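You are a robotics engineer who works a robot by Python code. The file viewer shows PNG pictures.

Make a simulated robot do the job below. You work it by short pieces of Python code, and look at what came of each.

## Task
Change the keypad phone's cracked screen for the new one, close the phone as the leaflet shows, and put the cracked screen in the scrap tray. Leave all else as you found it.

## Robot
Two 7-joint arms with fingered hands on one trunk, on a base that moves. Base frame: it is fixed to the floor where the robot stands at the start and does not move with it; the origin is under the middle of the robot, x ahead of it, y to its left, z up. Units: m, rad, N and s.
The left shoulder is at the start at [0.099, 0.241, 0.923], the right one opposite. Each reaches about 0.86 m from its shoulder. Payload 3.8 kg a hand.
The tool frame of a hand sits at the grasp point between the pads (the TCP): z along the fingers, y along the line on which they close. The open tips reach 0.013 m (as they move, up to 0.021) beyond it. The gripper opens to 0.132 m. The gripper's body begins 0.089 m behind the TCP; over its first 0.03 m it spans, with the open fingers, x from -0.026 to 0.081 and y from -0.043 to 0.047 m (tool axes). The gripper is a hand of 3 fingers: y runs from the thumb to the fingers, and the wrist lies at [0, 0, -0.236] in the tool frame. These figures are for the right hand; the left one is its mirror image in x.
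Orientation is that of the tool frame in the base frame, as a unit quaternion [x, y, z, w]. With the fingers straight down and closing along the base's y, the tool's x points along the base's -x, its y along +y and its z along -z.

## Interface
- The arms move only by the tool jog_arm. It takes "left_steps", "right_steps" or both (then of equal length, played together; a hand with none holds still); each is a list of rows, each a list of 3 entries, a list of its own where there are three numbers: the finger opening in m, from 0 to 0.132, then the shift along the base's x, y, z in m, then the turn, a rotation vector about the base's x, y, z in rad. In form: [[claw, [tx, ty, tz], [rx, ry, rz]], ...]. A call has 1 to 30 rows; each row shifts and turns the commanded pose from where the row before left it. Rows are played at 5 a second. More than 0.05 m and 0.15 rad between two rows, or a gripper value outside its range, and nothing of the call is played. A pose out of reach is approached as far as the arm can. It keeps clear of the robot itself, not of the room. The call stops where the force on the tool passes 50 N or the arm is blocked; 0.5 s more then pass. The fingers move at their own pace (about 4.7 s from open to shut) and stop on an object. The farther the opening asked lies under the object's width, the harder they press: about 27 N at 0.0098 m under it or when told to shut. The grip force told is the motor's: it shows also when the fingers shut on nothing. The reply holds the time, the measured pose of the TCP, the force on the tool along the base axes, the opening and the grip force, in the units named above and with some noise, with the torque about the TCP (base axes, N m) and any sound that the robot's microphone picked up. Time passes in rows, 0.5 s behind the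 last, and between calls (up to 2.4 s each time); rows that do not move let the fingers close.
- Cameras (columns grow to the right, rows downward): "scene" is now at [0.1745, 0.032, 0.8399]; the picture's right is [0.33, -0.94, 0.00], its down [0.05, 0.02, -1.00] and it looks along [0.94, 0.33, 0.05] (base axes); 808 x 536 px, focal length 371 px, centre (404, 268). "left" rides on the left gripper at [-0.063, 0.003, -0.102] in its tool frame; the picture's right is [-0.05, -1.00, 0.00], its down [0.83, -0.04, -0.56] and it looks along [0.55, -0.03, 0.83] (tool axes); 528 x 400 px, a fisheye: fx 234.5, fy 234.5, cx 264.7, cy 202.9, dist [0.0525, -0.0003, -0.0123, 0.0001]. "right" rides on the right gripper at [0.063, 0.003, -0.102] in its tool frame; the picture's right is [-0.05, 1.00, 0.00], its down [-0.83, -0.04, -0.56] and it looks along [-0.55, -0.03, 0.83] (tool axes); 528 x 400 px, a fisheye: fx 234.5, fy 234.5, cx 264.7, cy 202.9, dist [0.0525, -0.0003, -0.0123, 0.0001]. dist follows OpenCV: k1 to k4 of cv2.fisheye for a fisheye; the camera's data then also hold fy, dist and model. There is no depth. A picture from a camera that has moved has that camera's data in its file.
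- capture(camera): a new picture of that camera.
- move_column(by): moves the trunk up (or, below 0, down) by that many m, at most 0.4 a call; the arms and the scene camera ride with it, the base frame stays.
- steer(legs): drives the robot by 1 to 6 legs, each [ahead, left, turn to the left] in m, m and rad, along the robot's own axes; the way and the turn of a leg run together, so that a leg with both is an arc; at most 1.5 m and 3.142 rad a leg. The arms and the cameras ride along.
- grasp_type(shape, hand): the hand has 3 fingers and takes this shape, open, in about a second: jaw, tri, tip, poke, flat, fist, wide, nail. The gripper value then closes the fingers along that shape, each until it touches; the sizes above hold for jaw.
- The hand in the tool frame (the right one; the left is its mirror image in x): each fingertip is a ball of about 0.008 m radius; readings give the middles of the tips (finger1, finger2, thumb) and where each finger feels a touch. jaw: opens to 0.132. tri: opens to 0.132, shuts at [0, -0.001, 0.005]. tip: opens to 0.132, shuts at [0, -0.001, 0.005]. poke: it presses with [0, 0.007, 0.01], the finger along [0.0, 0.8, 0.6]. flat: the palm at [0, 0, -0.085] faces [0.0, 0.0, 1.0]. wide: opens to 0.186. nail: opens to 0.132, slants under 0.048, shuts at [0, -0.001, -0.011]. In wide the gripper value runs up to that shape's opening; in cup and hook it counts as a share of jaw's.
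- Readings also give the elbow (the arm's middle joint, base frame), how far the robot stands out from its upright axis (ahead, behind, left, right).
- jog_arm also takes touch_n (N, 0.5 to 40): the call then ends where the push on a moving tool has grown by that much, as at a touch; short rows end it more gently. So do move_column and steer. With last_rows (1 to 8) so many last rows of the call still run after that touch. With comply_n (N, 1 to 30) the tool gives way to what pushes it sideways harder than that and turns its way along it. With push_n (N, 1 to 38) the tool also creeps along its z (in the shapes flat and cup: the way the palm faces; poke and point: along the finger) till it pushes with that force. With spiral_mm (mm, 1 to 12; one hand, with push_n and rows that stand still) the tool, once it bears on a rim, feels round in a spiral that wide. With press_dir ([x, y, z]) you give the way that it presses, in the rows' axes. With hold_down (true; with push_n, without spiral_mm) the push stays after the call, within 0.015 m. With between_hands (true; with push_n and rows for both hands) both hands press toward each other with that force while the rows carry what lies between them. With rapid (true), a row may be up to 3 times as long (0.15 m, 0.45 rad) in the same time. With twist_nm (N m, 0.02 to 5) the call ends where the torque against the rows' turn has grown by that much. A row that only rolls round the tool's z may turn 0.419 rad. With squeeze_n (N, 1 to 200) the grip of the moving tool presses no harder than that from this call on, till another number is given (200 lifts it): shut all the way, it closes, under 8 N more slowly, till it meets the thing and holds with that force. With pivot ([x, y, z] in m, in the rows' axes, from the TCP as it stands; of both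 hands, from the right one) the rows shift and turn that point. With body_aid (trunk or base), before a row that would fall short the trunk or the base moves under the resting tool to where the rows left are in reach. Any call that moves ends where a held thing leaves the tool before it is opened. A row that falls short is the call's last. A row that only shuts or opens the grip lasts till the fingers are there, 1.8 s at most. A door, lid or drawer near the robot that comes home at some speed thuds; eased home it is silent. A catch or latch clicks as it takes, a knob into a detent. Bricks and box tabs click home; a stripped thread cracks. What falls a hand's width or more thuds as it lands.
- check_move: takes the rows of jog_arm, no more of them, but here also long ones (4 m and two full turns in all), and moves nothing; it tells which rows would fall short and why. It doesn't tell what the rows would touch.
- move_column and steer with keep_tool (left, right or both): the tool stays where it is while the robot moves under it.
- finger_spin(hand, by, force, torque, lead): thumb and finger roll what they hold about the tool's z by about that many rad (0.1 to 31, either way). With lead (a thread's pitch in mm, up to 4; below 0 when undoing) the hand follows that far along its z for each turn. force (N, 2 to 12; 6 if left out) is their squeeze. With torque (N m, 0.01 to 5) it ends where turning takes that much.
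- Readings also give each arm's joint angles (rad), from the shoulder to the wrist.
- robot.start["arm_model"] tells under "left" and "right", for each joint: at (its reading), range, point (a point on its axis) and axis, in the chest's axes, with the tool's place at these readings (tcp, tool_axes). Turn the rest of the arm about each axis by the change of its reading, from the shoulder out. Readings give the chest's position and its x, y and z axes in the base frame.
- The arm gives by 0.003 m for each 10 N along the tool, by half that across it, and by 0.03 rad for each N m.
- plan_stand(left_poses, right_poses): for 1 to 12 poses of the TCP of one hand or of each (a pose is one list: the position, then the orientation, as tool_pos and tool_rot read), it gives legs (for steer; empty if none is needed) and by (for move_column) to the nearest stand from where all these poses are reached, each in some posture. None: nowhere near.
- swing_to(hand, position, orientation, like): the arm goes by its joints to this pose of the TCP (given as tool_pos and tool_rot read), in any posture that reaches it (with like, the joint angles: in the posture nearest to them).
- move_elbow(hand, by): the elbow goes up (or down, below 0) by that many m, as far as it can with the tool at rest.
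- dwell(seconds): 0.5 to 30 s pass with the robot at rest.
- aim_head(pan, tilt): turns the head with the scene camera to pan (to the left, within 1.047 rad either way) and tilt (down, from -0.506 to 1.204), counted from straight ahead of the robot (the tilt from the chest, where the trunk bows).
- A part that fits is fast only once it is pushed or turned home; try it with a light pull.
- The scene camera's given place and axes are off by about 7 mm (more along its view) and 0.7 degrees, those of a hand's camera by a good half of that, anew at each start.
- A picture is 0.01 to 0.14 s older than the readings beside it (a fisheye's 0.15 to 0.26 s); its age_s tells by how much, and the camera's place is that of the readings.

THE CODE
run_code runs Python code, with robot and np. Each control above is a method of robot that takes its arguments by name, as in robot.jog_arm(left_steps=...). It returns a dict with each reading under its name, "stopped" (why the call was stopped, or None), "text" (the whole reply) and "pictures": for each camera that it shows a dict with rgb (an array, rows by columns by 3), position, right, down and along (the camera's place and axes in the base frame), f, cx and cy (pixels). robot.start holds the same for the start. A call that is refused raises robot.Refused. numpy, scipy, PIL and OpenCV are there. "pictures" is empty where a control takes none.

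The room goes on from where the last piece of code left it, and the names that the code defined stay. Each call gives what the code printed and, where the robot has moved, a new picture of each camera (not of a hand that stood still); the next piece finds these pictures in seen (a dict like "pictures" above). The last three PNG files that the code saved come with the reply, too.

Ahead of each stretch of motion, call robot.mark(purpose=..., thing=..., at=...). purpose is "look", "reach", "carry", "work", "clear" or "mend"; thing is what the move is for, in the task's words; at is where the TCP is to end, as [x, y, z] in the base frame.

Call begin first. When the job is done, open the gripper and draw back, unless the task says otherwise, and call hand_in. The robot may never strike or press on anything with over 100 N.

Request:
begin()

```text
The code runs in /workdir/runs/start0.
time_s: 0.0
left_tool_pos: [0.3822, 0.3544, 0.998]
left_tool_rot: [-0.002, 1.0, 0.0, 0.001]
left_wrist_force: [0.7, -0.1, 0.6]
left_torque: [0.01, 0.0, 0.02]
left_finger_gap: 0.1319
left_gripper_force: 0.0
left_shape: jaw
left_fingertips: [[-0.0122, 0.0737, 0.0057], [0.0121, 0.0745, 0.0048], [0.0002, -0.0749, 0.0041]]
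left_joint angles: [0.805, 2.183, 0.447, 1.778, -0.85, 1.953, -0.908]
left_elbow: [0.156, 0.5003, 1.107]
right_tool_pos: [0.4393, -0.0058, 0.9854]
right_tool_rot: [0.0, 1.0, 0.001, 0.001]
right_wrist_force: [-0.1, 0.7, 0.4]
right_torque: [0.01, 0.0, 0.0]
right_finger_gap: 0.1318
right_gripper_force: 0.0
right_shape: jaw
right_fingertips: [[0.0122, 0.0749, 0.0047], [-0.0124, 0.0733, 0.0044], [-0.0009, -0.0753, 0.005]]
right_joint angles: [2.546, 0.757, -1.007, 1.571, 2.002, -2.011, -0.026]
right_elbow: [0.4061, -0.2708, 1.0834]
trunk travel left (down, up): [-0.232, 0.249]
robot x, y, heading: [0.0012, 0.0007, -0.0]
stands out: [0.497, 0.3, 0.58, 0.339]
chest position: [0.0673, -0.0002, 0.9399]
chest axes: [[0.8059, 0.0, -0.5921], [0.0, 1.0, 0.0], [0.5921, 0.0, 0.8059]]
head pan, tilt: [0.337, -0.052]
at 0 s; pictures: scene, right, left
```

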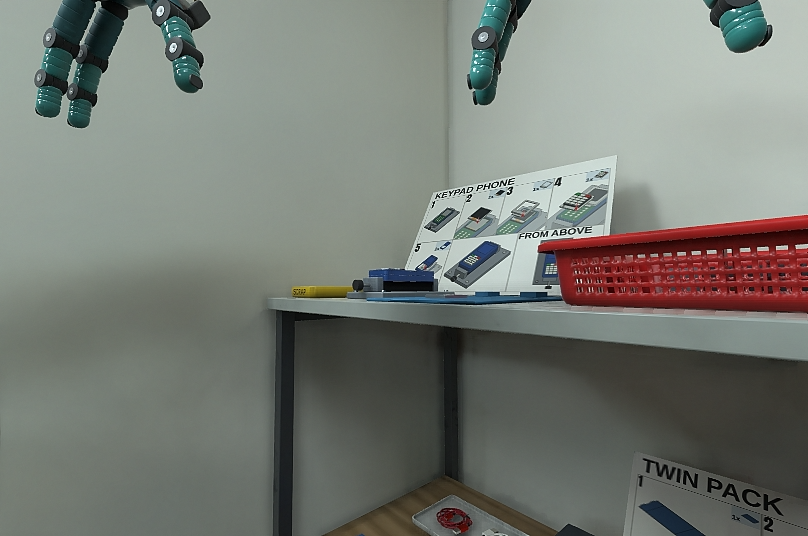

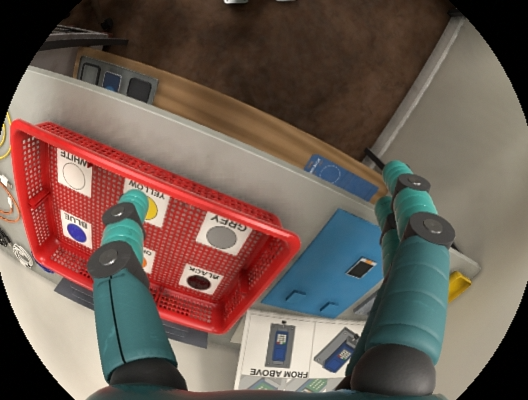

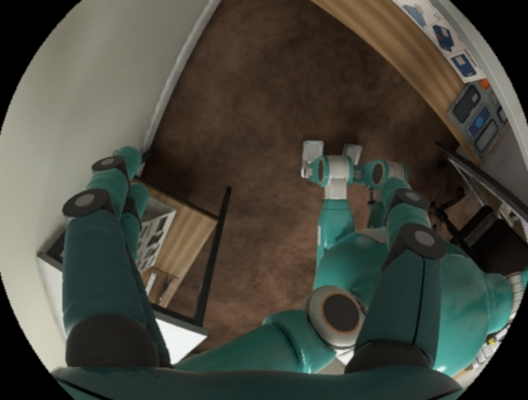

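```python
import json
s=robot.start
print(s.keys())
print(s['text'])
for k,v in s['pictures'].items():
    print(k,{a:b for a,b in v.items() if a!='rgb'})
print(s['arm_model'])
print([m for m in dir(robot) if not m.startswith('_')])
from PIL import Image
im=Image.fromarray(s['pictures']['scene']['rgb'])
im.crop((260,130,660,330)).resize((1600,800),Image.LANCZOS).save('a.png')
```

```text
dict_keys(['stopped', 'text', 'time_s', 'left_tool_pos', 'left_tool_rot', 'left_wrist_force', 'left_torque', 'left_finger_gap', 'left_gripper_force', 'left_shape', 'left_fingertips', 'left_joint angles', 'left_elbow', 'right_tool_pos', 'right_tool_rot', 'right_wrist_force', 'right_torque', 'right_finger_gap', 'right_gripper_force', 'right_shape', 'right_fingertips', 'right_joint angles', 'right_elbow', 'trunk travel left (down, up)', 'robot x, y, heading', 'stands out', 'chest position', 'chest axes', 'head pan, tilt', 'pictures', 'arm_model'])
time_s: 0.0
left_tool_pos: [0.3822, 0.3544, 0.998]
left_tool_rot: [-0.002, 1.0, 0.0, 0.001]
left_wrist_force: [0.7, -0.1, 0.6]
left_torque: [0.01, 0.0, 0.02]
left_finger_gap: 0.1319
left_gripper_force: 0.0
left_shape: jaw
left_fingertips: [[-0.0122, 0.0737, 0.0057], [0.0121, 0.0745, 0.0048], [0.0002, -0.0749, 0.0041]]
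left_joint angles: [0.805, 2.183, 0.447, 1.778, -0.85, 1.953, -0.908]
left_elbow: [0.156, 0.5003, 1.107]
right_tool_pos: [0.4393, -0.0058, 0.9854]
right_tool_rot: [0.0, 1.0, 0.001, 0.001]
right_wrist_force: [-0.1, 0.7, 0.4]
right_torque: [0.01, 0.0, 0.0]
right_finger_gap: 0.1318
right_gripper_force: 0.0
right_shape: jaw
right_fingertips: [[0.0122, 0.0749, 0.0047], [-0.0124, 0.0733, 0.0044], [-0.0009, -0.0753, 0.005]]
right_joint angles: [2.546, 0.757, -1.007, 1.571, 2.002, -2.011, -0.026]
right_elbow: [0.4061, -0.2708, 1.0834]
trunk travel left (down, up): [-0.232, 0.249]
robot x, y, heading: [0.0012, 0.0007, -0.0]
stands out: [0.497, 0.3, 0.58, 0.339]
chest position: [0.0673, -0.0002, 0.9399]
chest axes: [[0.8059, 0.0, -0.5921], [0.0, 1.0, 0.0], [0.5921, 0.0, 0.8059]]
head pan, tilt: [0.337, -0.052]
scene {'position': array([0.1745, 0.032 , 0.8399]), 'right': array([ 0.3305, -0.9438,  0.    ]), 'down': array([ 0.0498,  0.0174, -0.9986]), 'along': array([0.9425, 0.33  , 0.0528]), 'f': 371.1, 'cx': 404.0, 'cy': 268.0, 'age_s': 0.045}
right {'position': array([ 0.377 , -0.0036,  1.0876]), 'right': array([ 5.220e-02,  9.986e-01, -4.000e-04]), 'down': array([ 0.8301, -0.0431,  0.5559]), 'along': array([ 0.5552, -0.0294, -0.8312]), 'f': 234.5, 'cx': 264.7, 'cy': 202.9, 'fy': 234.5, 'dist': array([ 0.0525, -0.0003, -0.0123,  0.0001]), 'model': 'fisheye', 'age_s': 0.224}
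left {'position': array([0.4454, 0.3576, 1.1004]), 'right': array([ 5.380e-02, -9.985e-01,  6.000e-04]), 'down': array([-0.831 , -0.0445,  0.5545]), 'along': array([-0.5537, -0.0304, -0.8322]), 'f': 234.5, 'cx': 264.7, 'cy': 202.9, 'fy': 234.5, 'dist': array([ 0.0525, -0.0003, -0.0123,  0.0001]), 'model': 'fisheye', 'age_s': 0.195}
{'left': {'at': [0.80512, 2.18288, 0.44715, 1.77936, -0.8498, 1.95372, -0.90722], 'range': [[-1.15192, 2.96706], [-0.40143, 2.56563], [-2.56563, 2.56563], [0.03491, 2.51327], [-2.86234, 2.86234], [-2.00713, 2.00713], [-3.00197, 3.00197]], 'point': [[0.02, 0.1739, 0.0], [0.0347, 0.2411, 0.006], [0.0133, 0.3229, 0.0529], [-0.0269, 0.502, 0.1875], [0.0036, 0.4697, 0.2768], [0.0779, 0.3545, 0.4256], [0.1105, 0.3544, 0.3813]], 'axis': [[0.0, -0.9553, -0.2955], [0.6931, -0.213, 0.6887], [0.2214, -0.8463, -0.4846], [0.9182, 0.3482, -0.1886], [-0.3671, 0.5696, -0.7354], [0.4946, 0.7891, 0.3644], [-0.5936, 0.0005, 0.8047]], 'slides': [False, False, False, False, False, False, False], 'tcp': [0.2182, 0.3544, 0.2354], 'tool_axes': [[-0.8047, -0.0021, -0.5936], [-0.0014, 1.0, -0.0016], [0.5936, -0.0005, -0.8047]]}, 'right': {'at': [2.54609, 0.75677, -1.00775, 1.5708, 2.00277, -2.0101, -0.02618], 'range': [[-1.15192, 2.96706], [-0.40143, 2.56563], [-2.56563, 2.56563], [0.03491, 2.51327], [-2.86234, 2.86234], [-2.00713, 2.00713], [-3.00197, 3.00197]], 'point': [[0.02, -0.1739, 0.0], [0.0314, -0.2319, 0.0356], [0.0801, -0.2514, 0.1169], [0.1869, -0.2702, 0.317], [0.1796, -0.19, 0.3759], [0.1325, -0.0069, 0.4481], [0.1651, -0.0069, 0.4037]], 'axis': [[0.0, -0.9553, 0.2955], [0.8278, -0.1658, -0.5359], [0.5035, -0.2018, 0.8401], [-0.8321, -0.3751, 0.4086], [-0.2327, 0.9048, 0.3568], [0.8056, -0.0263, 0.5919], [0.5921, 0.0001, -0.8058]], 'slides': [False, False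, False, False, False, False, False], 'tcp': [0.2725, -0.0069, 0.2576], 'tool_axes': [[-0.8058, 0.0001, -0.5921], [0.0001, 1.0, 0.0001], [0.5921, 0.0001, -0.8058]]}}
['Refused', 'start']
at 0 s; pictures: a.png
```

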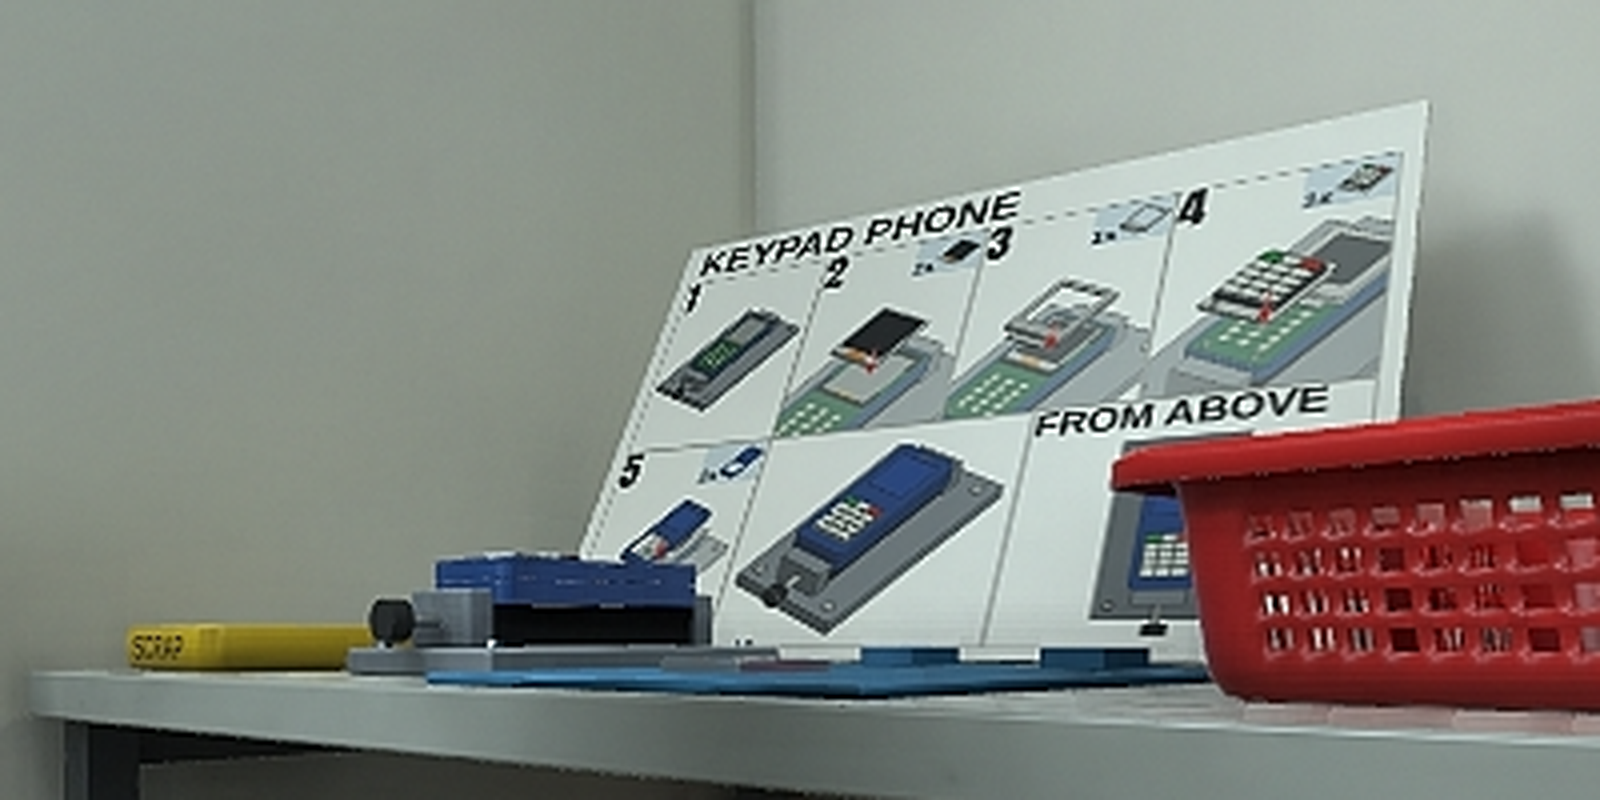

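```python
import cv2
from scipy.spatial.transform import Rotation as Rot
np.set_printoptions(precision=4,suppress=True)
def camR(p): return np.stack([p['right'],p['down'],p['along']],1)
def ray(p,u,v):
    if p.get('model')=='fisheye':
        x=(u-p['cx'])/p['f']; y=(v-p['cy'])/p['fy']; td=np.hypot(x,y); k=p['dist']; t=td
        for _ in range(20):
            f=t*(1+k[0]*t**2+k[1]*t**4+k[2]*t**6+k[3]*t**8)-td
            df=1+3*k[0]*t**2+5*k[1]*t**4+7*k[2]*t**6+9*k[3]*t**8
            t-=f/df
        d=np.array([np.sin(t)*x/max(td,1e-9),np.sin(t)*y/max(td,1e-9),np.cos(t)])
    else:
        d=np.array([(u-p['cx'])/p['f'],(v-p['cy'])/p['f'],1.]); d/=np.linalg.norm(d)
    return camR(p)@d
def proj(p,P):
    P=np.asarray(P,float); c=(P-p['position'])@camR(p)
    if p.get('model')=='fisheye':
        r=np.hypot(c[...,0],c[...,1]); t=np.arctan2(r,c[...,2]); k=p['dist']
        td=t*(1+k[0]*t**2+k[1]*t**4+k[2]*t**6+k[3]*t**8)
        r=np.maximum(r,1e-12)
        return np.stack([p['cx']+p['f']*td*c[...,0]/r,p['cy']+p['fy']*td*c[...,1]/r],-1)
    z=np.where(c[...,2]>1e-3,c[...,2],1e-3)
    return np.stack([p['cx']+p['f']*c[...,0]/z,p['cy']+p['f']*c[...,1]/z],-1)
def onz(p,u,v,z):
    d=ray(p,u,v); t=(z-p['position'][2])/d[2]; return p['position']+t*d
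def tri(obs):
    A=np.zeros((3,3));b=np.zeros(3)
    for p,u,v in obs:
        d=ray(p,u,v);M=np.eye(3)-np.outer(d,d);A+=M;b+=M@p['position']
    X=np.linalg.solve(A,b)
    return X,[np.round(proj(p,X)-[u,v],1) for p,u,v in obs]
def crop(p,box,sc,name,grid=None):
    im=Image.fromarray(p['rgb']).crop(box); im=im.resize((im.width*sc,im.height*sc),Image.BICUBIC)
    a=np.array(im)
    if grid:
        for u in range((box[0]//grid+1)*grid,box[2],grid):
            x=int((u-box[0]+0.5)*sc); cv2.line(a,(x,0),(x,8),(255,255,0),1); cv2.putText(a,str(u),(x-12,20),0,0.4,(255,255,0),1)
        for v in range((box[1]//grid+1)*grid,box[3],grid):
            y=int((v-box[1]+0.5)*sc); cv2.line(a,(0,y),(8,y),(255,255,0),1); cv2.putText(a,str(v),(10,y+4),0,0.4,(255,255,0),1)
    Image.fromarray(a).save(name)
P0=s['pictures']
crop(P0['right'],(220,140,500,400),4,'a.png',20)
# table corner, mat corner
print(tri([(P0['scene'],268,298),(P0['right'],481,268)]))
print(tri([(P0['scene'],367,299),(P0['right'],338,208)]))
print(tri([(P0['scene'],475,301),(P0['right'],338,208)]))
print(tri([(P0['scene'],293,287),(P0['right'],471,281)]))
```

```text
(array([0.7867, 0.5335, 0.819 ]), [array([0.3, 0.1]), array([ 0.2, -0.1])])
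(array([0.5415, 0.1404, 0.8274]), [array([55.4,  0.8]), array([ 37.1, -15.5])])
(array([0.5658, 0.0899, 0.8258]), [array([0.6, 0.1]), array([0.4, 0. ])])
(array([0.7997, 0.4846, 0.8411]), [array([0.2, 0. ]), array([ 0.1, -0. ])])
at 0 s; pictures: a.png
```

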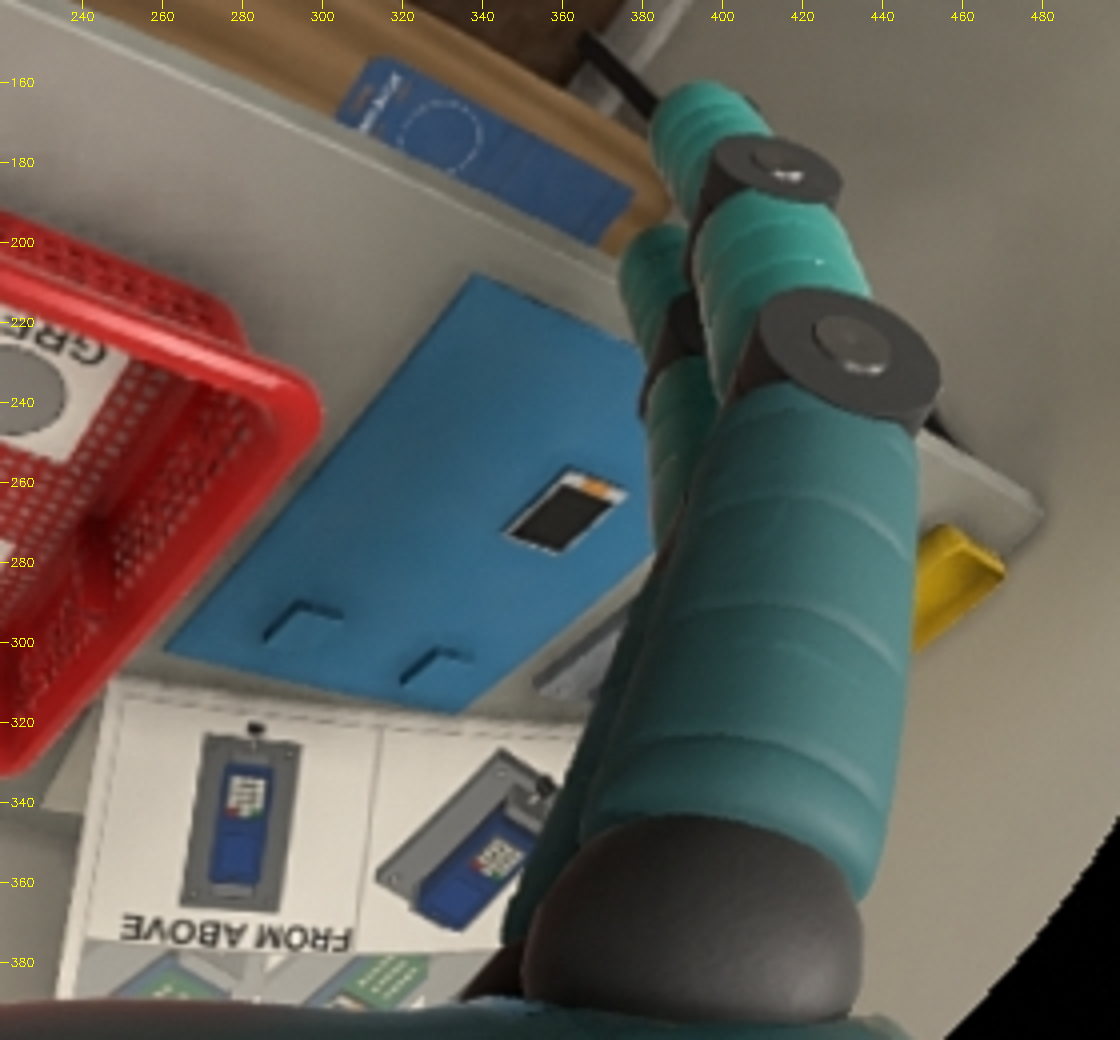

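```python
def ortho(p,c,z,half,px,ang=0.,name=None,grid=None,interp=cv2.INTER_CUBIC):
    # top-down; picture up = direction ang ; c centre
    n=int(round(2*half/px)); a=(np.arange(n)+0.5)*px-half
    fw=np.array([np.cos(ang),np.sin(ang)]); lf=np.array([-np.sin(ang),np.cos(ang)])
    U,V=np.meshgrid(a,a)
    XY=np.array(c[:2])-V[...,None]*fw-U[...,None]*lf
    P=np.concatenate([XY,np.full(U.shape+(1,),z)],-1)
    uv=proj(p,P).astype(np.float32)
    im=cv2.remap(p['rgb'],uv[...,0],uv[...,1],interp)
    if grid:
        k=int(half/grid)
        for i in range(-k,k+1):
            q=int((half-i*grid)/px)
            cv2.line(im,(q,0),(q,10),(255,255,0),1); cv2.line(im,(0,q),(10,q),(255,255,0),1)
            cv2.putText(im,'%g'%round(i*grid*1000),(q-12,22),0,0.38,(255,255,0),1); cv2.putText(im,'%g'%round(i*grid*1000),(12,q+4),0,0.38,(255,255,0),1)
            for j in range(-k,k+1):
                cv2.circle(im,(q,int((half-j*grid)/px)),1,(255,255,0),-1)
    if name: Image.fromarray(im).save(name)
    return im
ortho(P0['right'],(0.6,0.1),0.82,0.6,0.0012,0,'a.png',0.1)
ortho(P0['left'],(0,0),0.0,1.5,0.003,0,'b.png',0.2)
ortho(P0['right'],(0,0),0.0,1.5,0.003,0,'c.png',0.2)
for uv in [(30,66),(120,98),(220,139),(300,175),(372,209),(481,268)]: print(onz(P0['right'],*uv,0.82))
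for uv in [(220,0),(185,55),(165,100),(150,145)]: print(onz(P0['left'],*uv,0.0))
for uv in [(460,35),(420,85),(375,165)]: print(onz(P0['right'],*uv,0.0))
```

```text
[ 0.3035 -0.3355  0.82  ]
[ 0.3935 -0.1807  0.82  ]
[ 0.4614 -0.0615  0.82  ]
[0.5151 0.0344 0.82  ]
[0.5749 0.1457 0.82  ]
[0.7852 0.5306 0.82  ]
[0.7249 0.5598 0.    ]
[0.4812 0.7127 0.    ]
[0.2751 0.8225 0.    ]
[0.0442 0.9354 0.    ]
[0.1337 0.9985 0.    ]
[0.4458 0.7579 0.    ]
[0.8895 0.5628 0.    ]
at 0 s; pictures: a.png, b.png, c.png
```

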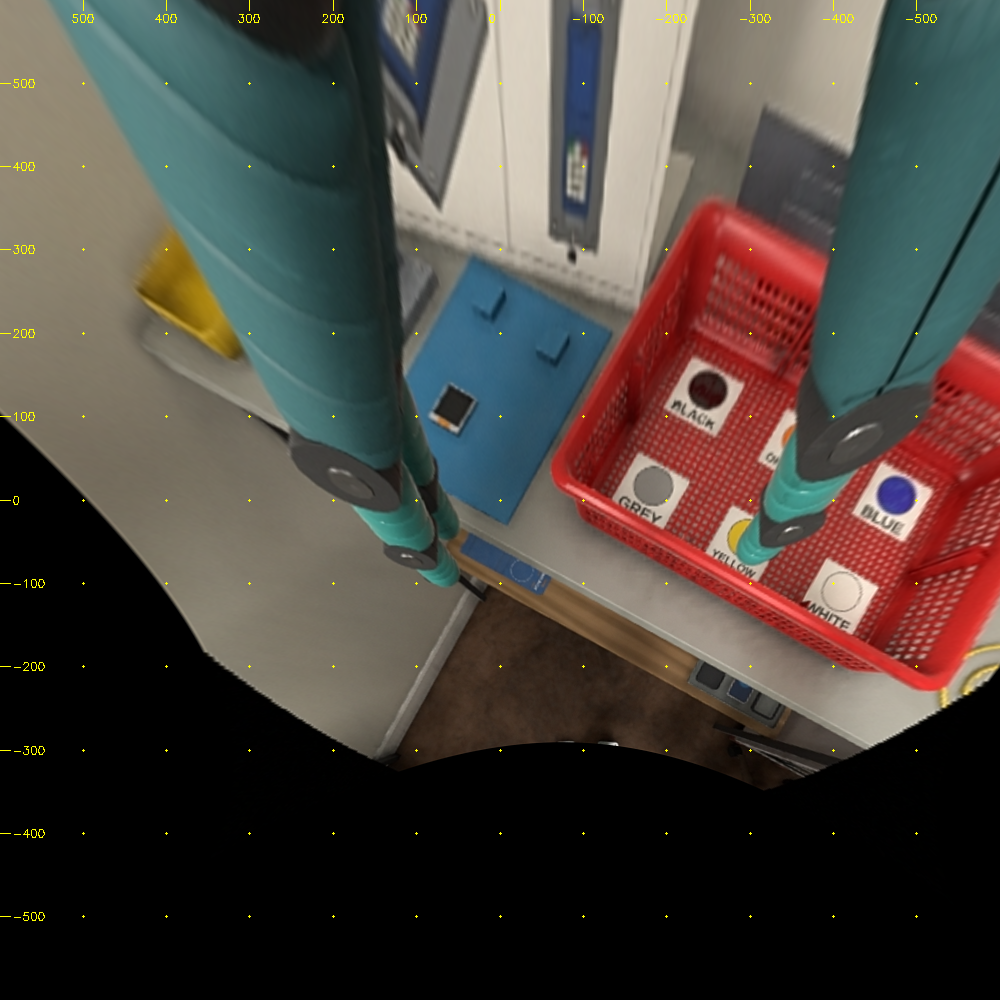

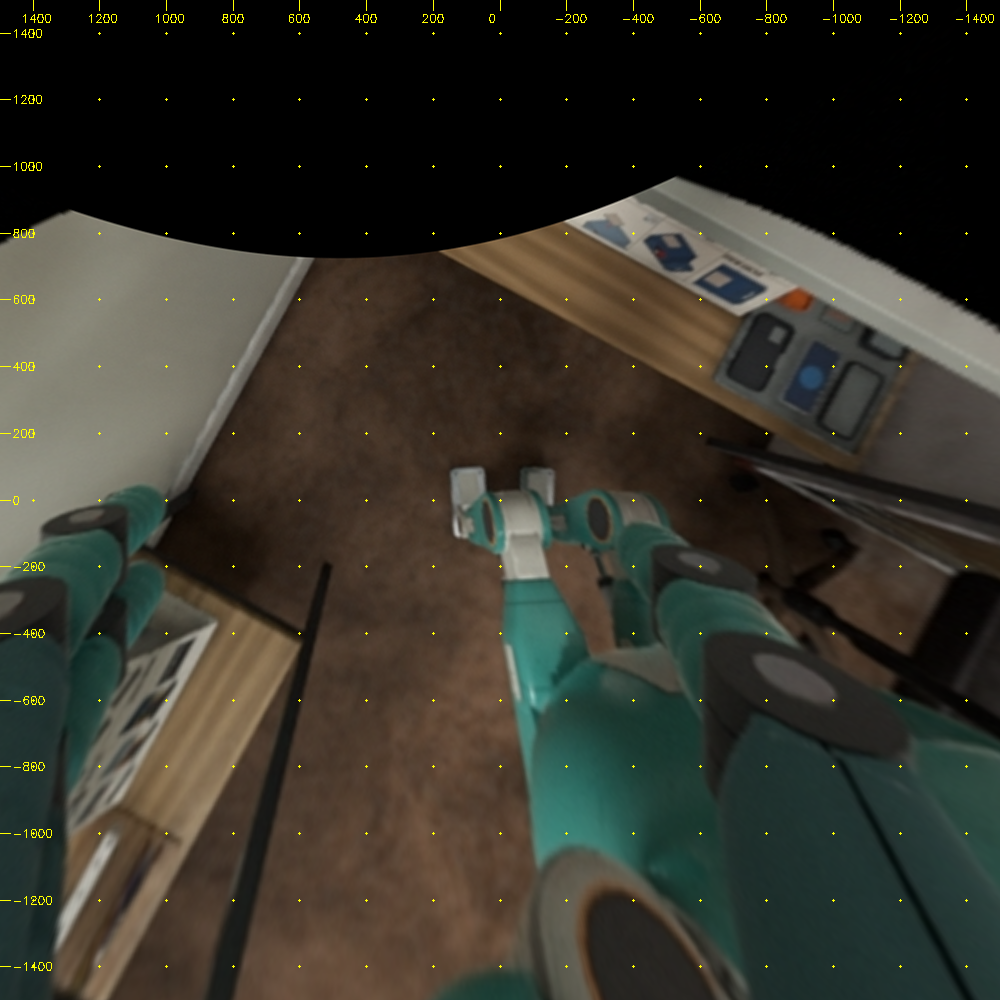

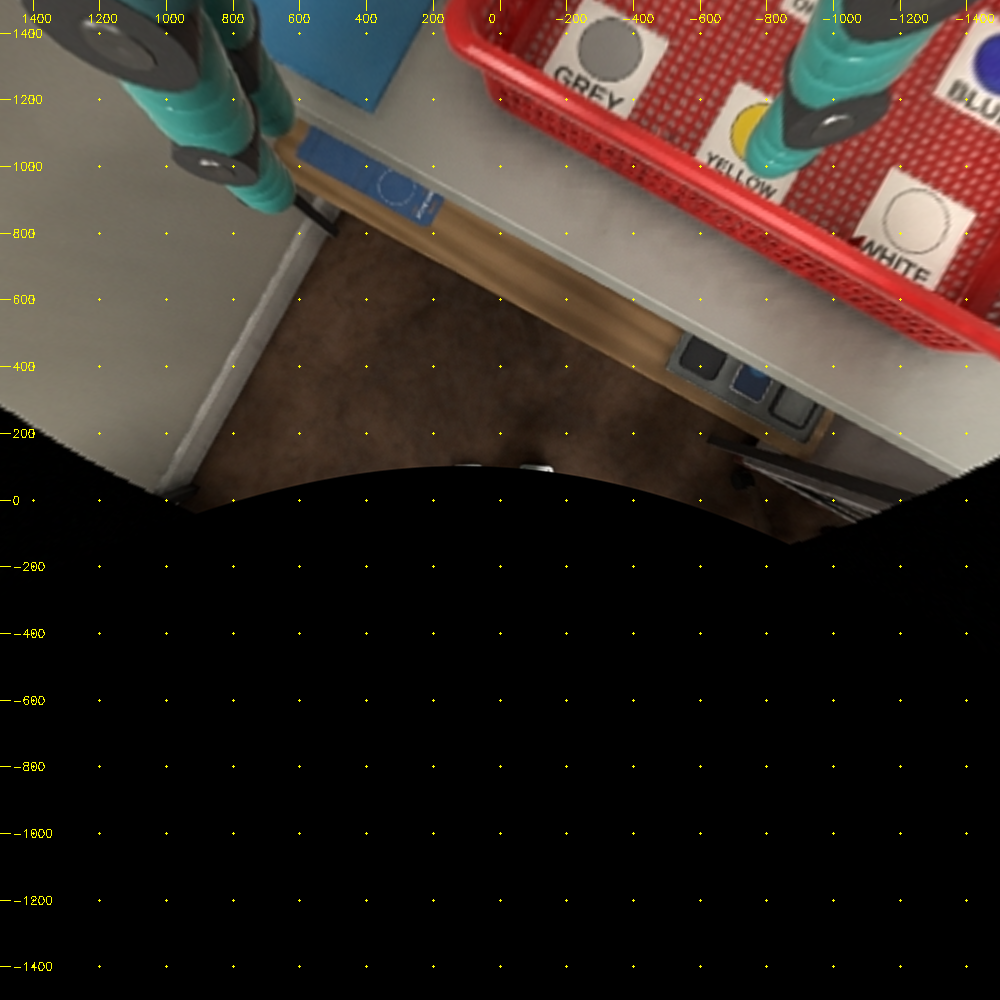

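```python
TA=np.radians(-29.1)
ea=np.array([np.cos(TA),np.sin(TA),0]); eb=np.array([-np.sin(TA),np.cos(TA),0]); ez=np.array([0,0,1.])
def W(a,b,z): return a*ea+b*eb+z*ez
def T(P): P=np.asarray(P,float); return np.array([P@ea,P@eb,P[2]])
def Rdown(yaw): return Rot.from_euler('z',yaw)*Rot.from_quat([0,1,0,0])
pts=[W(0.55,0.66,0.85),W(0.55,0.66,0.95),W(0.544,0.482,0.83),W(0.66,0.42,0.83),W(0.48,0.42,0.83),W(0.52,0.78,0.85)]
for hand in ['left','right']:
  for yaw in [TA,TA+np.pi]:
    q=Rdown(yaw).as_quat()
    try:
        r=robot.plan_stand(**{hand+'_poses':[list(p)+list(q) for p in pts]})
        print(hand,yaw,r['text'])
    except Exception as e: print(e)
```

```text
left -0.5078908123303499 legs: [[0.3, 0.0, 0.0]]
by: 0.1
left 2.6337018412594433 legs: [[0.3, 0.0, 0.0]]
by: 0.1
right -0.5078908123303499 legs: [[0.3, 0.45, 0.0]]
by: 0.0
right 2.6337018412594433 legs: [[0.3, 0.45, 0.0]]
by: 0.0
at 0 s; pictures: scene
```

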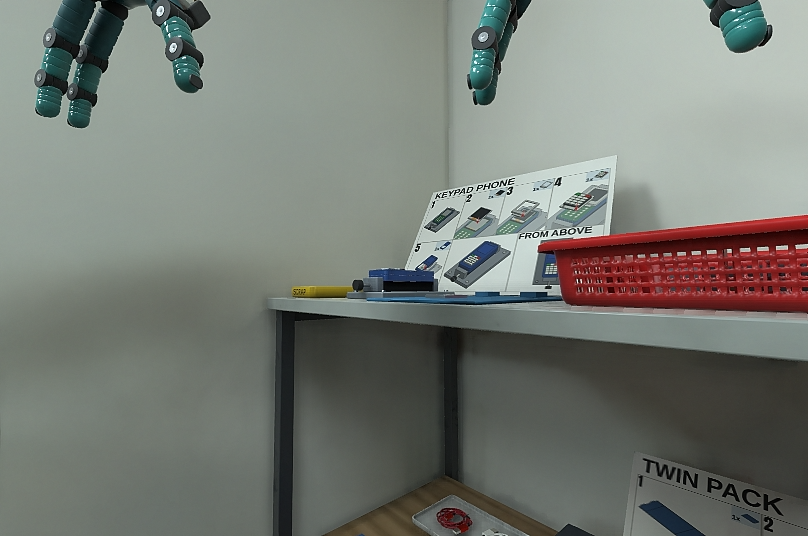

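```python
from scipy.optimize import least_squares
AM=s['arm_model']
def fk(hand,q,chest_p,chest_ax):
    m=AM[hand]; R=np.eye(3); t=np.zeros(3); pts=[]
    for i in range(7):
        p=np.array(m['point'][i]); ax=np.array(m['axis'][i]); ax=ax/np.linalg.norm(ax)
        pts.append(R@p+t)
        Ri=Rot.from_rotvec(ax*(q[i]-m['at'][i])).as_matrix()
        t=R@(p-Ri@p)+t; R=R@Ri
    C=np.array(chest_ax).T
    tcp=R@np.array(m['tcp'])+t
    return C@tcp+chest_p, C@R@np.array(m['tool_axes']).T, np.array([C@p+chest_p for p in pts])
for h in ['left','right']:
    print(fk(h,s[h+'_joint angles'],np.array(s['chest position']),s['chest axes']))
```

```text
(array([0.3829, 0.3543, 1.0006]), array([[-1.    , -0.0024,  0.0029],
       [-0.0025,  1.    , -0.0015],
       [-0.0029, -0.0015, -1.    ]]), array([[0.0834, 0.1737, 0.9281],
       [0.0988, 0.2409, 0.9242],
       [0.1093, 0.3227, 0.9747],
       [0.1566, 0.5018, 1.107 ],
       [0.2341, 0.4696, 1.1609],
       [0.3822, 0.3546, 1.237 ],
       [0.3823, 0.3545, 1.182 ]]))
(array([ 0.4395, -0.0073,  0.9863]), array([[-1.    ,  0.0004,  0.0009],
       [ 0.0004,  1.    , -0.0002],
       [-0.0009, -0.0002, -1.    ]]), array([[ 0.0834, -0.1741,  0.9281],
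       [ 0.1137, -0.2321,  0.95  ],
       [ 0.2011, -0.2516,  0.9867],
       [ 0.4056, -0.2705,  1.0847],
       [ 0.4346, -0.1903,  1.1366],
       [ 0.4393, -0.0073,  1.2227],
       [ 0.4393, -0.0073,  1.1677]]))
at 0 s; pictures: none, as the robot has not moved
```

```python
robot.mark(purpose="look",thing="keypad phone and leaflet",at=[0.382,0.354,1.22])
r=robot.move_column(by=0.22)
r=robot.aim_head(pan=0.337,tilt=0.35)
print(r['text'])
```

```text
time_s: 5.1
left_tool_pos: [0.3831, 0.3538, 1.2185]
left_tool_rot: [-0.003, 1.0, -0.001, 0.0]
left_wrist_force: [0.1, 0.0, 0.7]
left_torque: [-0.01, -0.02, -0.05]
left_finger_gap: 0.1319
left_gripper_force: 0.0
left_shape: jaw
left_fingertips: [[-0.0122, 0.0737, 0.0057], [0.0121, 0.0745, 0.0048], [0.0002, -0.0749, 0.0041]]
left_joint angles: [0.096, 2.442, 0.436, 1.576, -0.712, 1.689, -1.204]
left_elbow: [0.1018, 0.4439, 1.396]
right_tool_pos: [0.439, -0.0068, 1.2034]
right_tool_rot: [0.0, 1.0, 0.001, 0.001]
right_wrist_force: [-0.1, -0.7, 0.9]
right_torque: [-0.02, 0.0, -0.03]
right_finger_gap: 0.1318
right_gripper_force: 0.0
right_shape: jaw
right_fingertips: [[0.0122, 0.0749, 0.0047], [-0.0124, 0.0733, 0.0044], [-0.0009, -0.0753, 0.005]]
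right_joint angles: [2.149, 0.634, -0.995, 1.347, 1.888, -2.007, -0.251]
right_elbow: [0.3447, -0.2568, 1.3051]
trunk travel left (down, up): [-0.452, 0.029]
robot x, y, heading: [0.0012, 0.0007, -0.0]
stands out: [0.484, 0.28, 0.518, 0.33]
chest position: [0.0063, -0.0004, 1.1572]
chest axes: [[0.9674, 0.0, -0.2531], [0.0, 1.0, 0.0], [0.2531, 0.0, 0.9674]]
head pan, tilt: [0.337, 0.353]
at 5 s; pictures: scene, right, left
```

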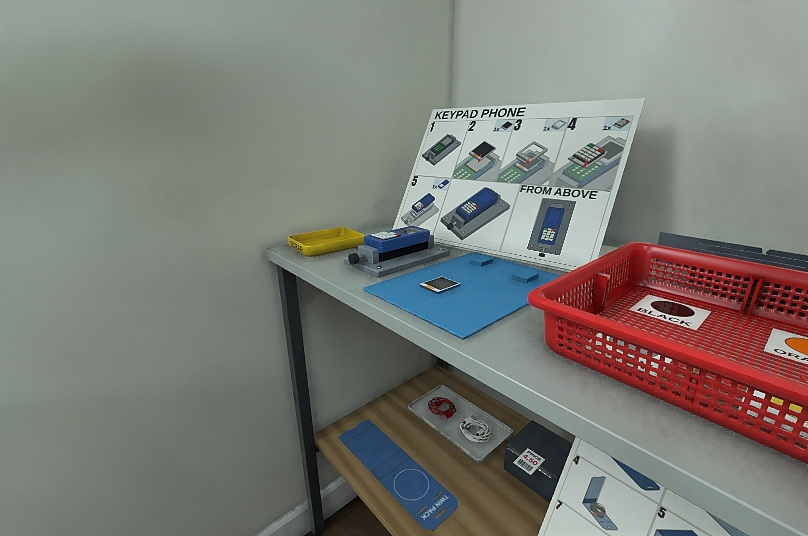

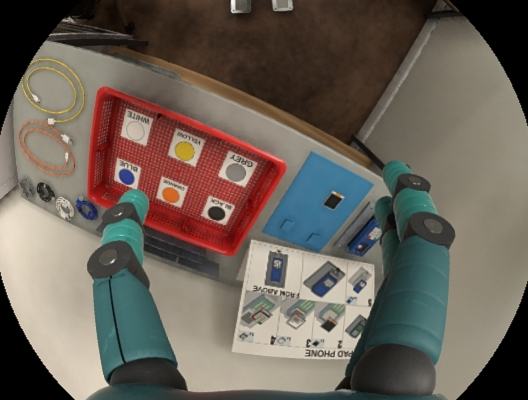

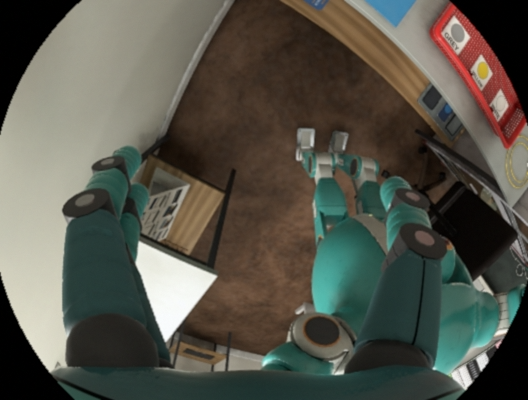

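```python
P1=dict(seen); r1=r
print({a:b for a,b in P1['scene'].items() if a!='rgb'})
crop(P1['scene'],(270,200,560,350),5,'a.png',20)
crop(P1['scene'],(385,90,655,280),6,'b.png',20)
ortho(P1['scene'],W(0.6,0.58,0),0.823,0.3,0.0006,TA,'c.png',0.05)
```

```text
{'position': array([0.2015, 0.0333, 1.0399]), 'right': array([ 0.3305, -0.9438,  0.    ]), 'down': array([-0.3252, -0.1139, -0.9387]), 'along': array([ 0.886 ,  0.3102, -0.3446]), 'f': 371.1, 'cx': 404.0, 'cy': 268.0, 'age_s': 0.045}
at 5 s; pictures: a.png, b.png, c.png
```

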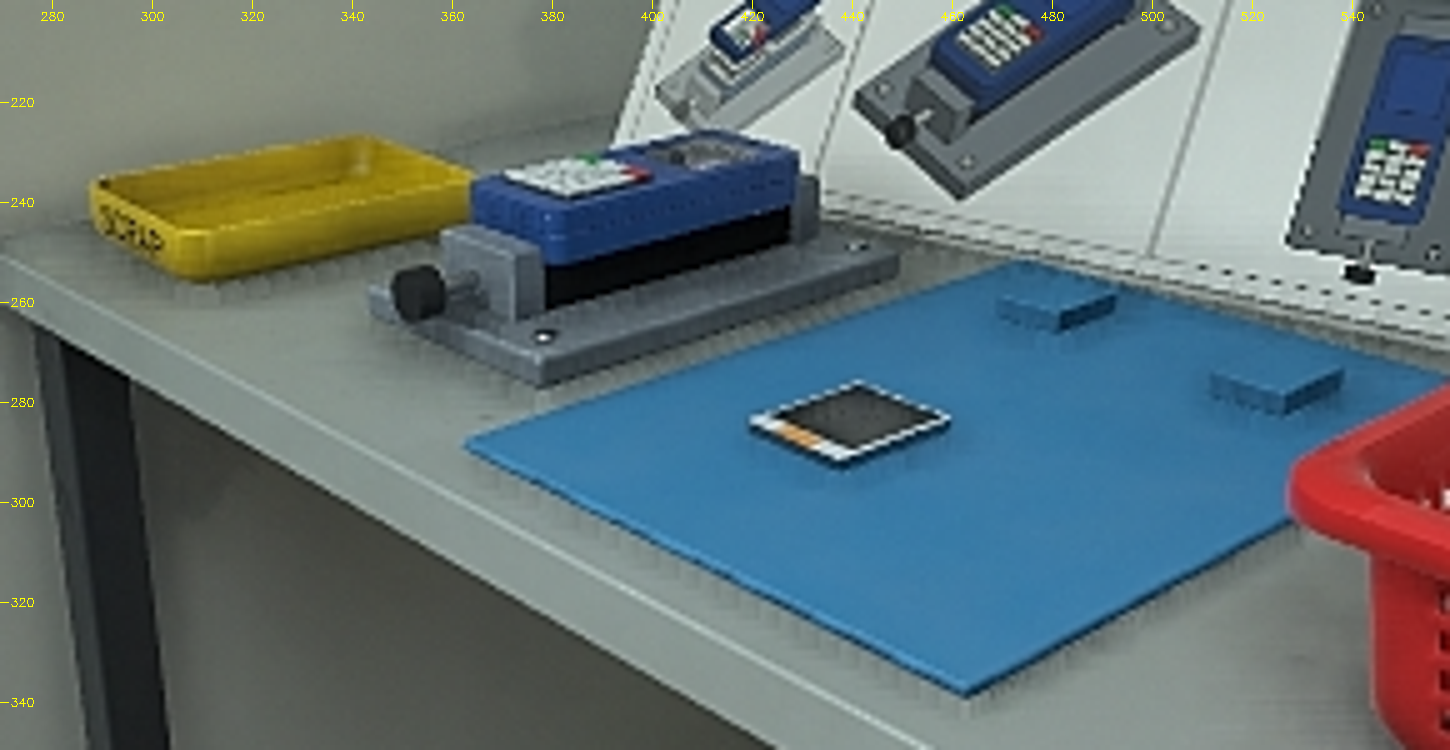

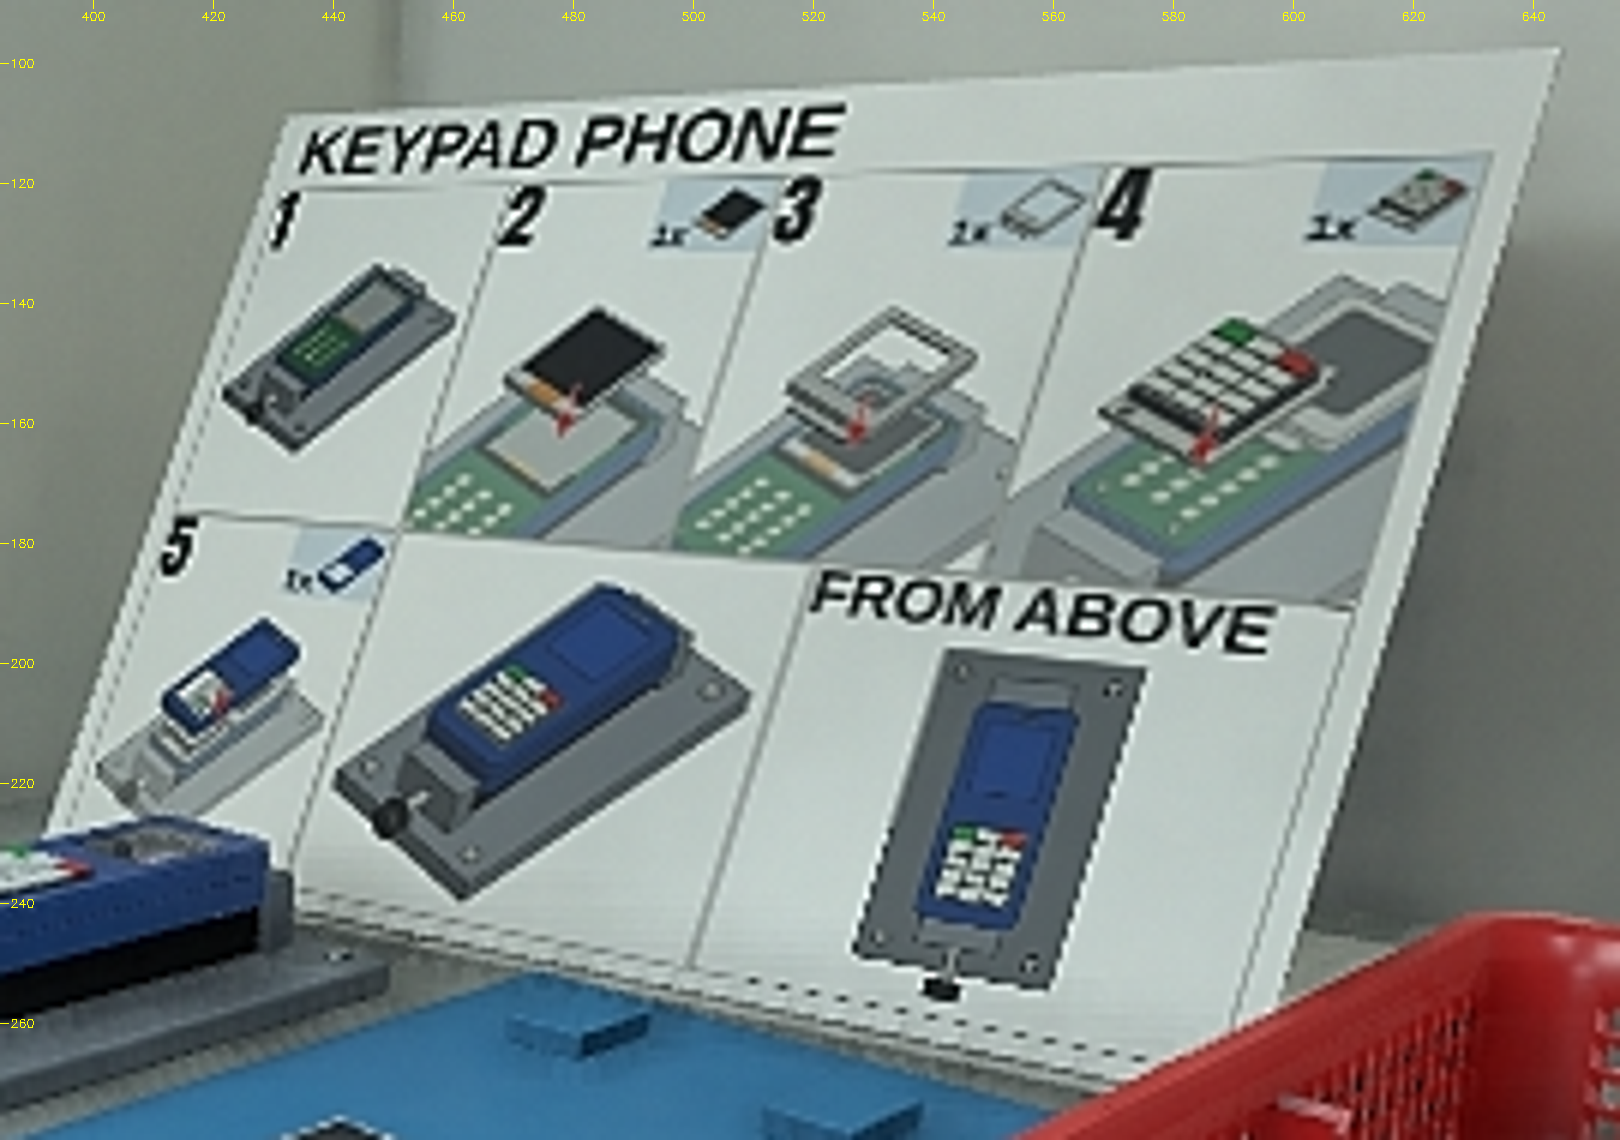

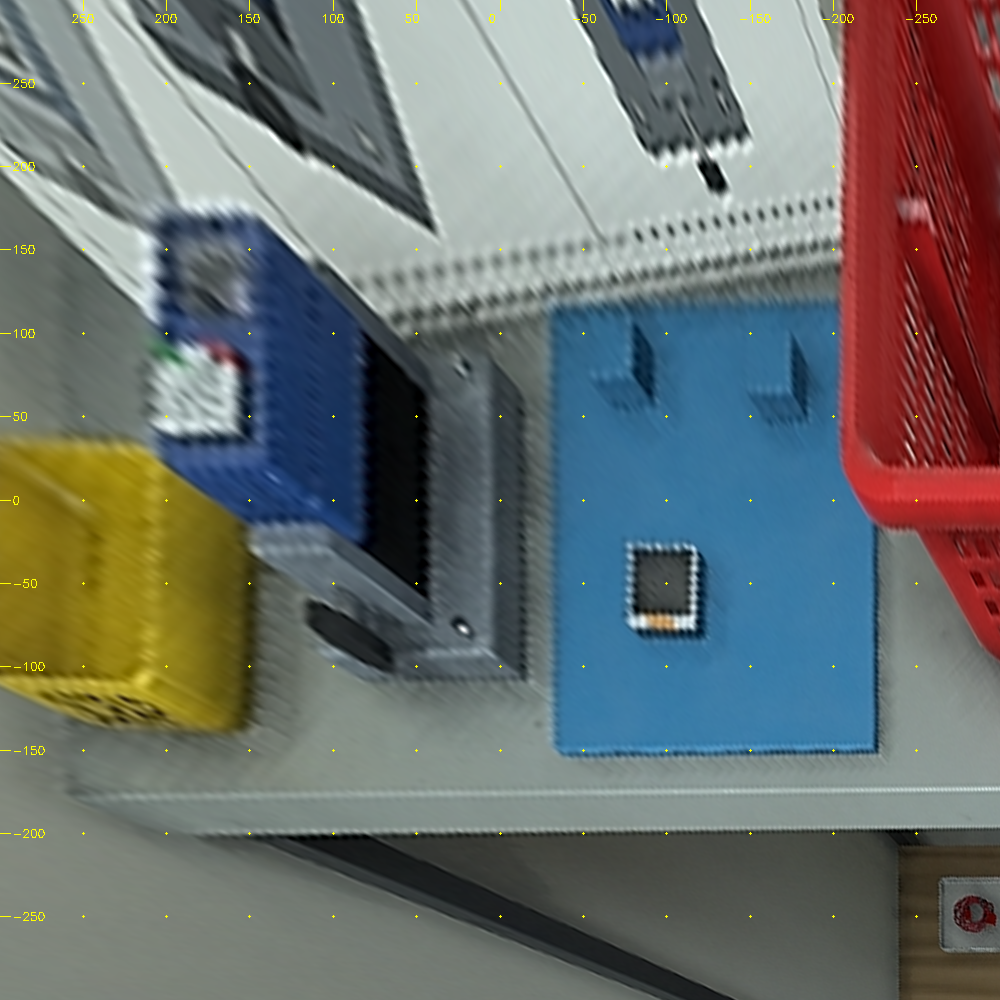

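```python
robot.mark(purpose="reach",thing="keypad phone",at=[0.728,0.38,1.218])
r=robot.steer(legs=[[0.233,0.191,-0.298]])
print(r['text'])
r=robot.aim_head(pan=0.55,tilt=0.42)
print(r['text'])
```

```text
time_s: 7.5
left_tool_pos: [0.7251, 0.379, 1.2203]
left_tool_rot: [0.147, 0.989, 0.001, 0.001]
left_wrist_force: [0.5, -0.2, -0.1]
left_torque: [0.02, -0.02, -0.01]
left_finger_gap: 0.1319
left_gripper_force: 0.1
left_shape: jaw
left_fingertips: [[-0.0122, 0.0737, 0.0057], [0.0121, 0.0745, 0.0048], [0.0002, -0.0749, 0.0041]]
left_joint angles: [0.098, 2.442, 0.436, 1.576, -0.712, 1.689, -1.204]
left_elbow: [0.4831, 0.5451, 1.398]
right_tool_pos: [0.6747, 0.0172, 1.2051]
right_tool_rot: [0.148, 0.989, -0.001, 0.0]
right_wrist_force: [-0.3, -0.8, -0.1]
right_torque: [0.02, -0.01, 0.02]
right_finger_gap: 0.1318
right_gripper_force: 0.1
right_shape: jaw
right_fingertips: [[0.0122, 0.0749, 0.0047], [-0.0124, 0.0733, 0.0044], [-0.0009, -0.0753, 0.005]]
right_joint angles: [2.149, 0.634, -0.995, 1.346, 1.888, -2.009, -0.251]
right_elbow: [0.5128, -0.1963, 1.3079]
trunk travel left (down, up): [-0.452, 0.029]
robot x, y, heading: [0.2558, 0.1541, -0.298]
stands out: [0.483, 0.28, 0.517, 0.331]
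chest position: [0.2647, 0.1508, 1.1572]
chest axes: [[0.9253, -0.2831, -0.2524], [0.2928, 0.9562, 0.0005], [0.2412, -0.0744, 0.9676]]
head pan, tilt: [0.337, 0.353]
time_s: 8.7
left_tool_pos: [0.7276, 0.3793, 1.2199]
left_tool_rot: [0.147, 0.989, 0.0, 0.0]
left_wrist_force: [0.0, 0.0, -0.1]
left_torque: [-0.03, 0.01, 0.04]
left_finger_gap: 0.1319
left_gripper_force: 0.0
left_shape: jaw
left_fingertips: [[-0.0122, 0.0737, 0.0057], [0.0121, 0.0745, 0.0048], [0.0002, -0.0749, 0.0041]]
left_joint angles: [0.098, 2.442, 0.436, 1.576, -0.712, 1.689, -1.204]
left_elbow: [0.4847, 0.546, 1.3976]
right_tool_pos: [0.6763, 0.0178, 1.2044]
right_tool_rot: [0.148, 0.989, -0.001, 0.0]
right_wrist_force: [-0.3, 0.4, 0.6]
right_torque: [-0.03, 0.01, 0.02]
right_finger_gap: 0.1318
right_gripper_force: 0.2
right_shape: jaw
right_fingertips: [[0.0122, 0.0749, 0.0047], [-0.0124, 0.0733, 0.0044], [-0.0009, -0.0753, 0.005]]
right_joint angles: [2.149, 0.634, -0.995, 1.346, 1.888, -2.009, -0.251]
right_elbow: [0.5136, -0.1927, 1.3066]
trunk travel left (down, up): [-0.452, 0.029]
robot x, y, heading: [0.2563, 0.1543, -0.298]
stands out: [0.484, 0.28, 0.518, 0.33]
chest position: [0.2655, 0.1502, 1.1569]
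chest axes: [[0.925, -0.2834, -0.2531], [0.2929, 0.9561, 0.0], [0.242, -0.0741, 0.9674]]
head pan, tilt: [0.548, 0.421]
at 9 s; pictures: scene, right, left
```

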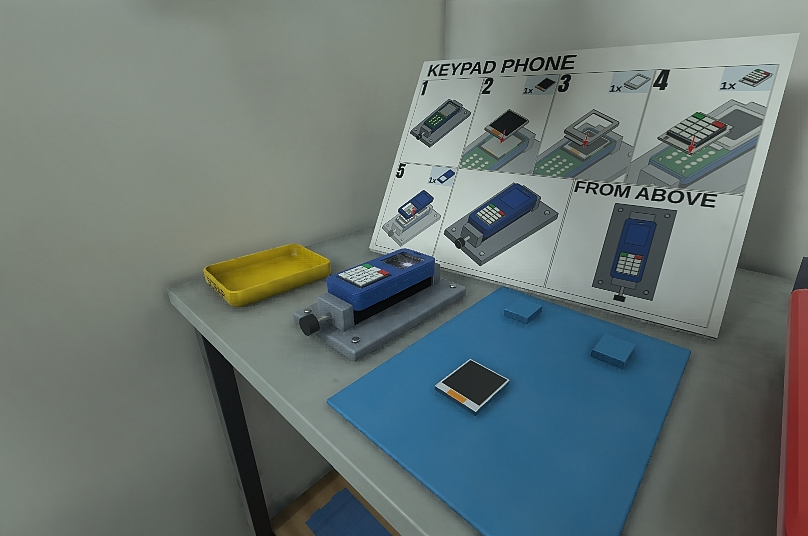

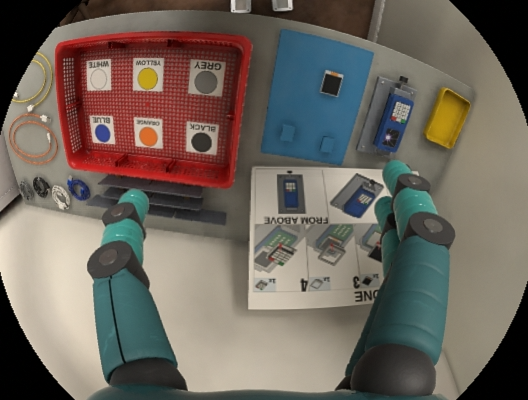

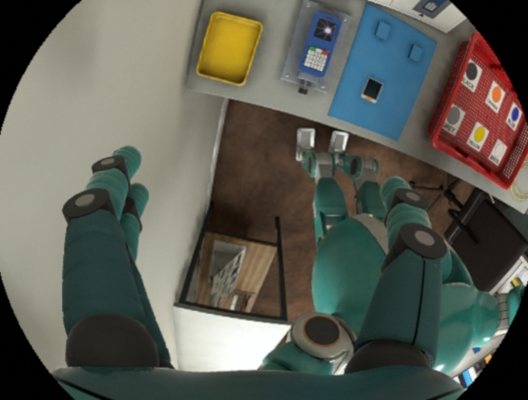

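```python
def cap(cam,n=6):
    ps=[robot.capture(camera=cam) for _ in range(n)]
    pp=[x['pictures'][cam] for x in ps]
    p=dict(pp[-1]); p['rgb']=np.clip(np.mean([x['rgb'].astype(float) for x in pp],0)+0.5,0,255).astype(np.uint8)
    for k in ['position','right','down','along']: p[k]=np.mean([x[k] for x in pp],0)
    p['sd']=np.std([x['position'] for x in pp],0); p['last']=ps[-1]; p['all']=pp
    return p
P2={c:cap(c) for c in ['scene','left','right']}
print(P2['scene']['last']['text']); print([P2[c]['sd'] for c in P2])
crop(P2['scene'],(280,235,480,375),8,'a.png',10)
crop(P2['scene'],(455,60,780,200),5,'b.png',20)
crop(P2['scene'],(370,80,570,280),6,'c.png',20)
```

```text
taken
[array([0., 0., 0.]), array([0., 0., 0.]), array([0., 0., 0.])]
at 9 s; pictures: a.png, b.png, c.png
```

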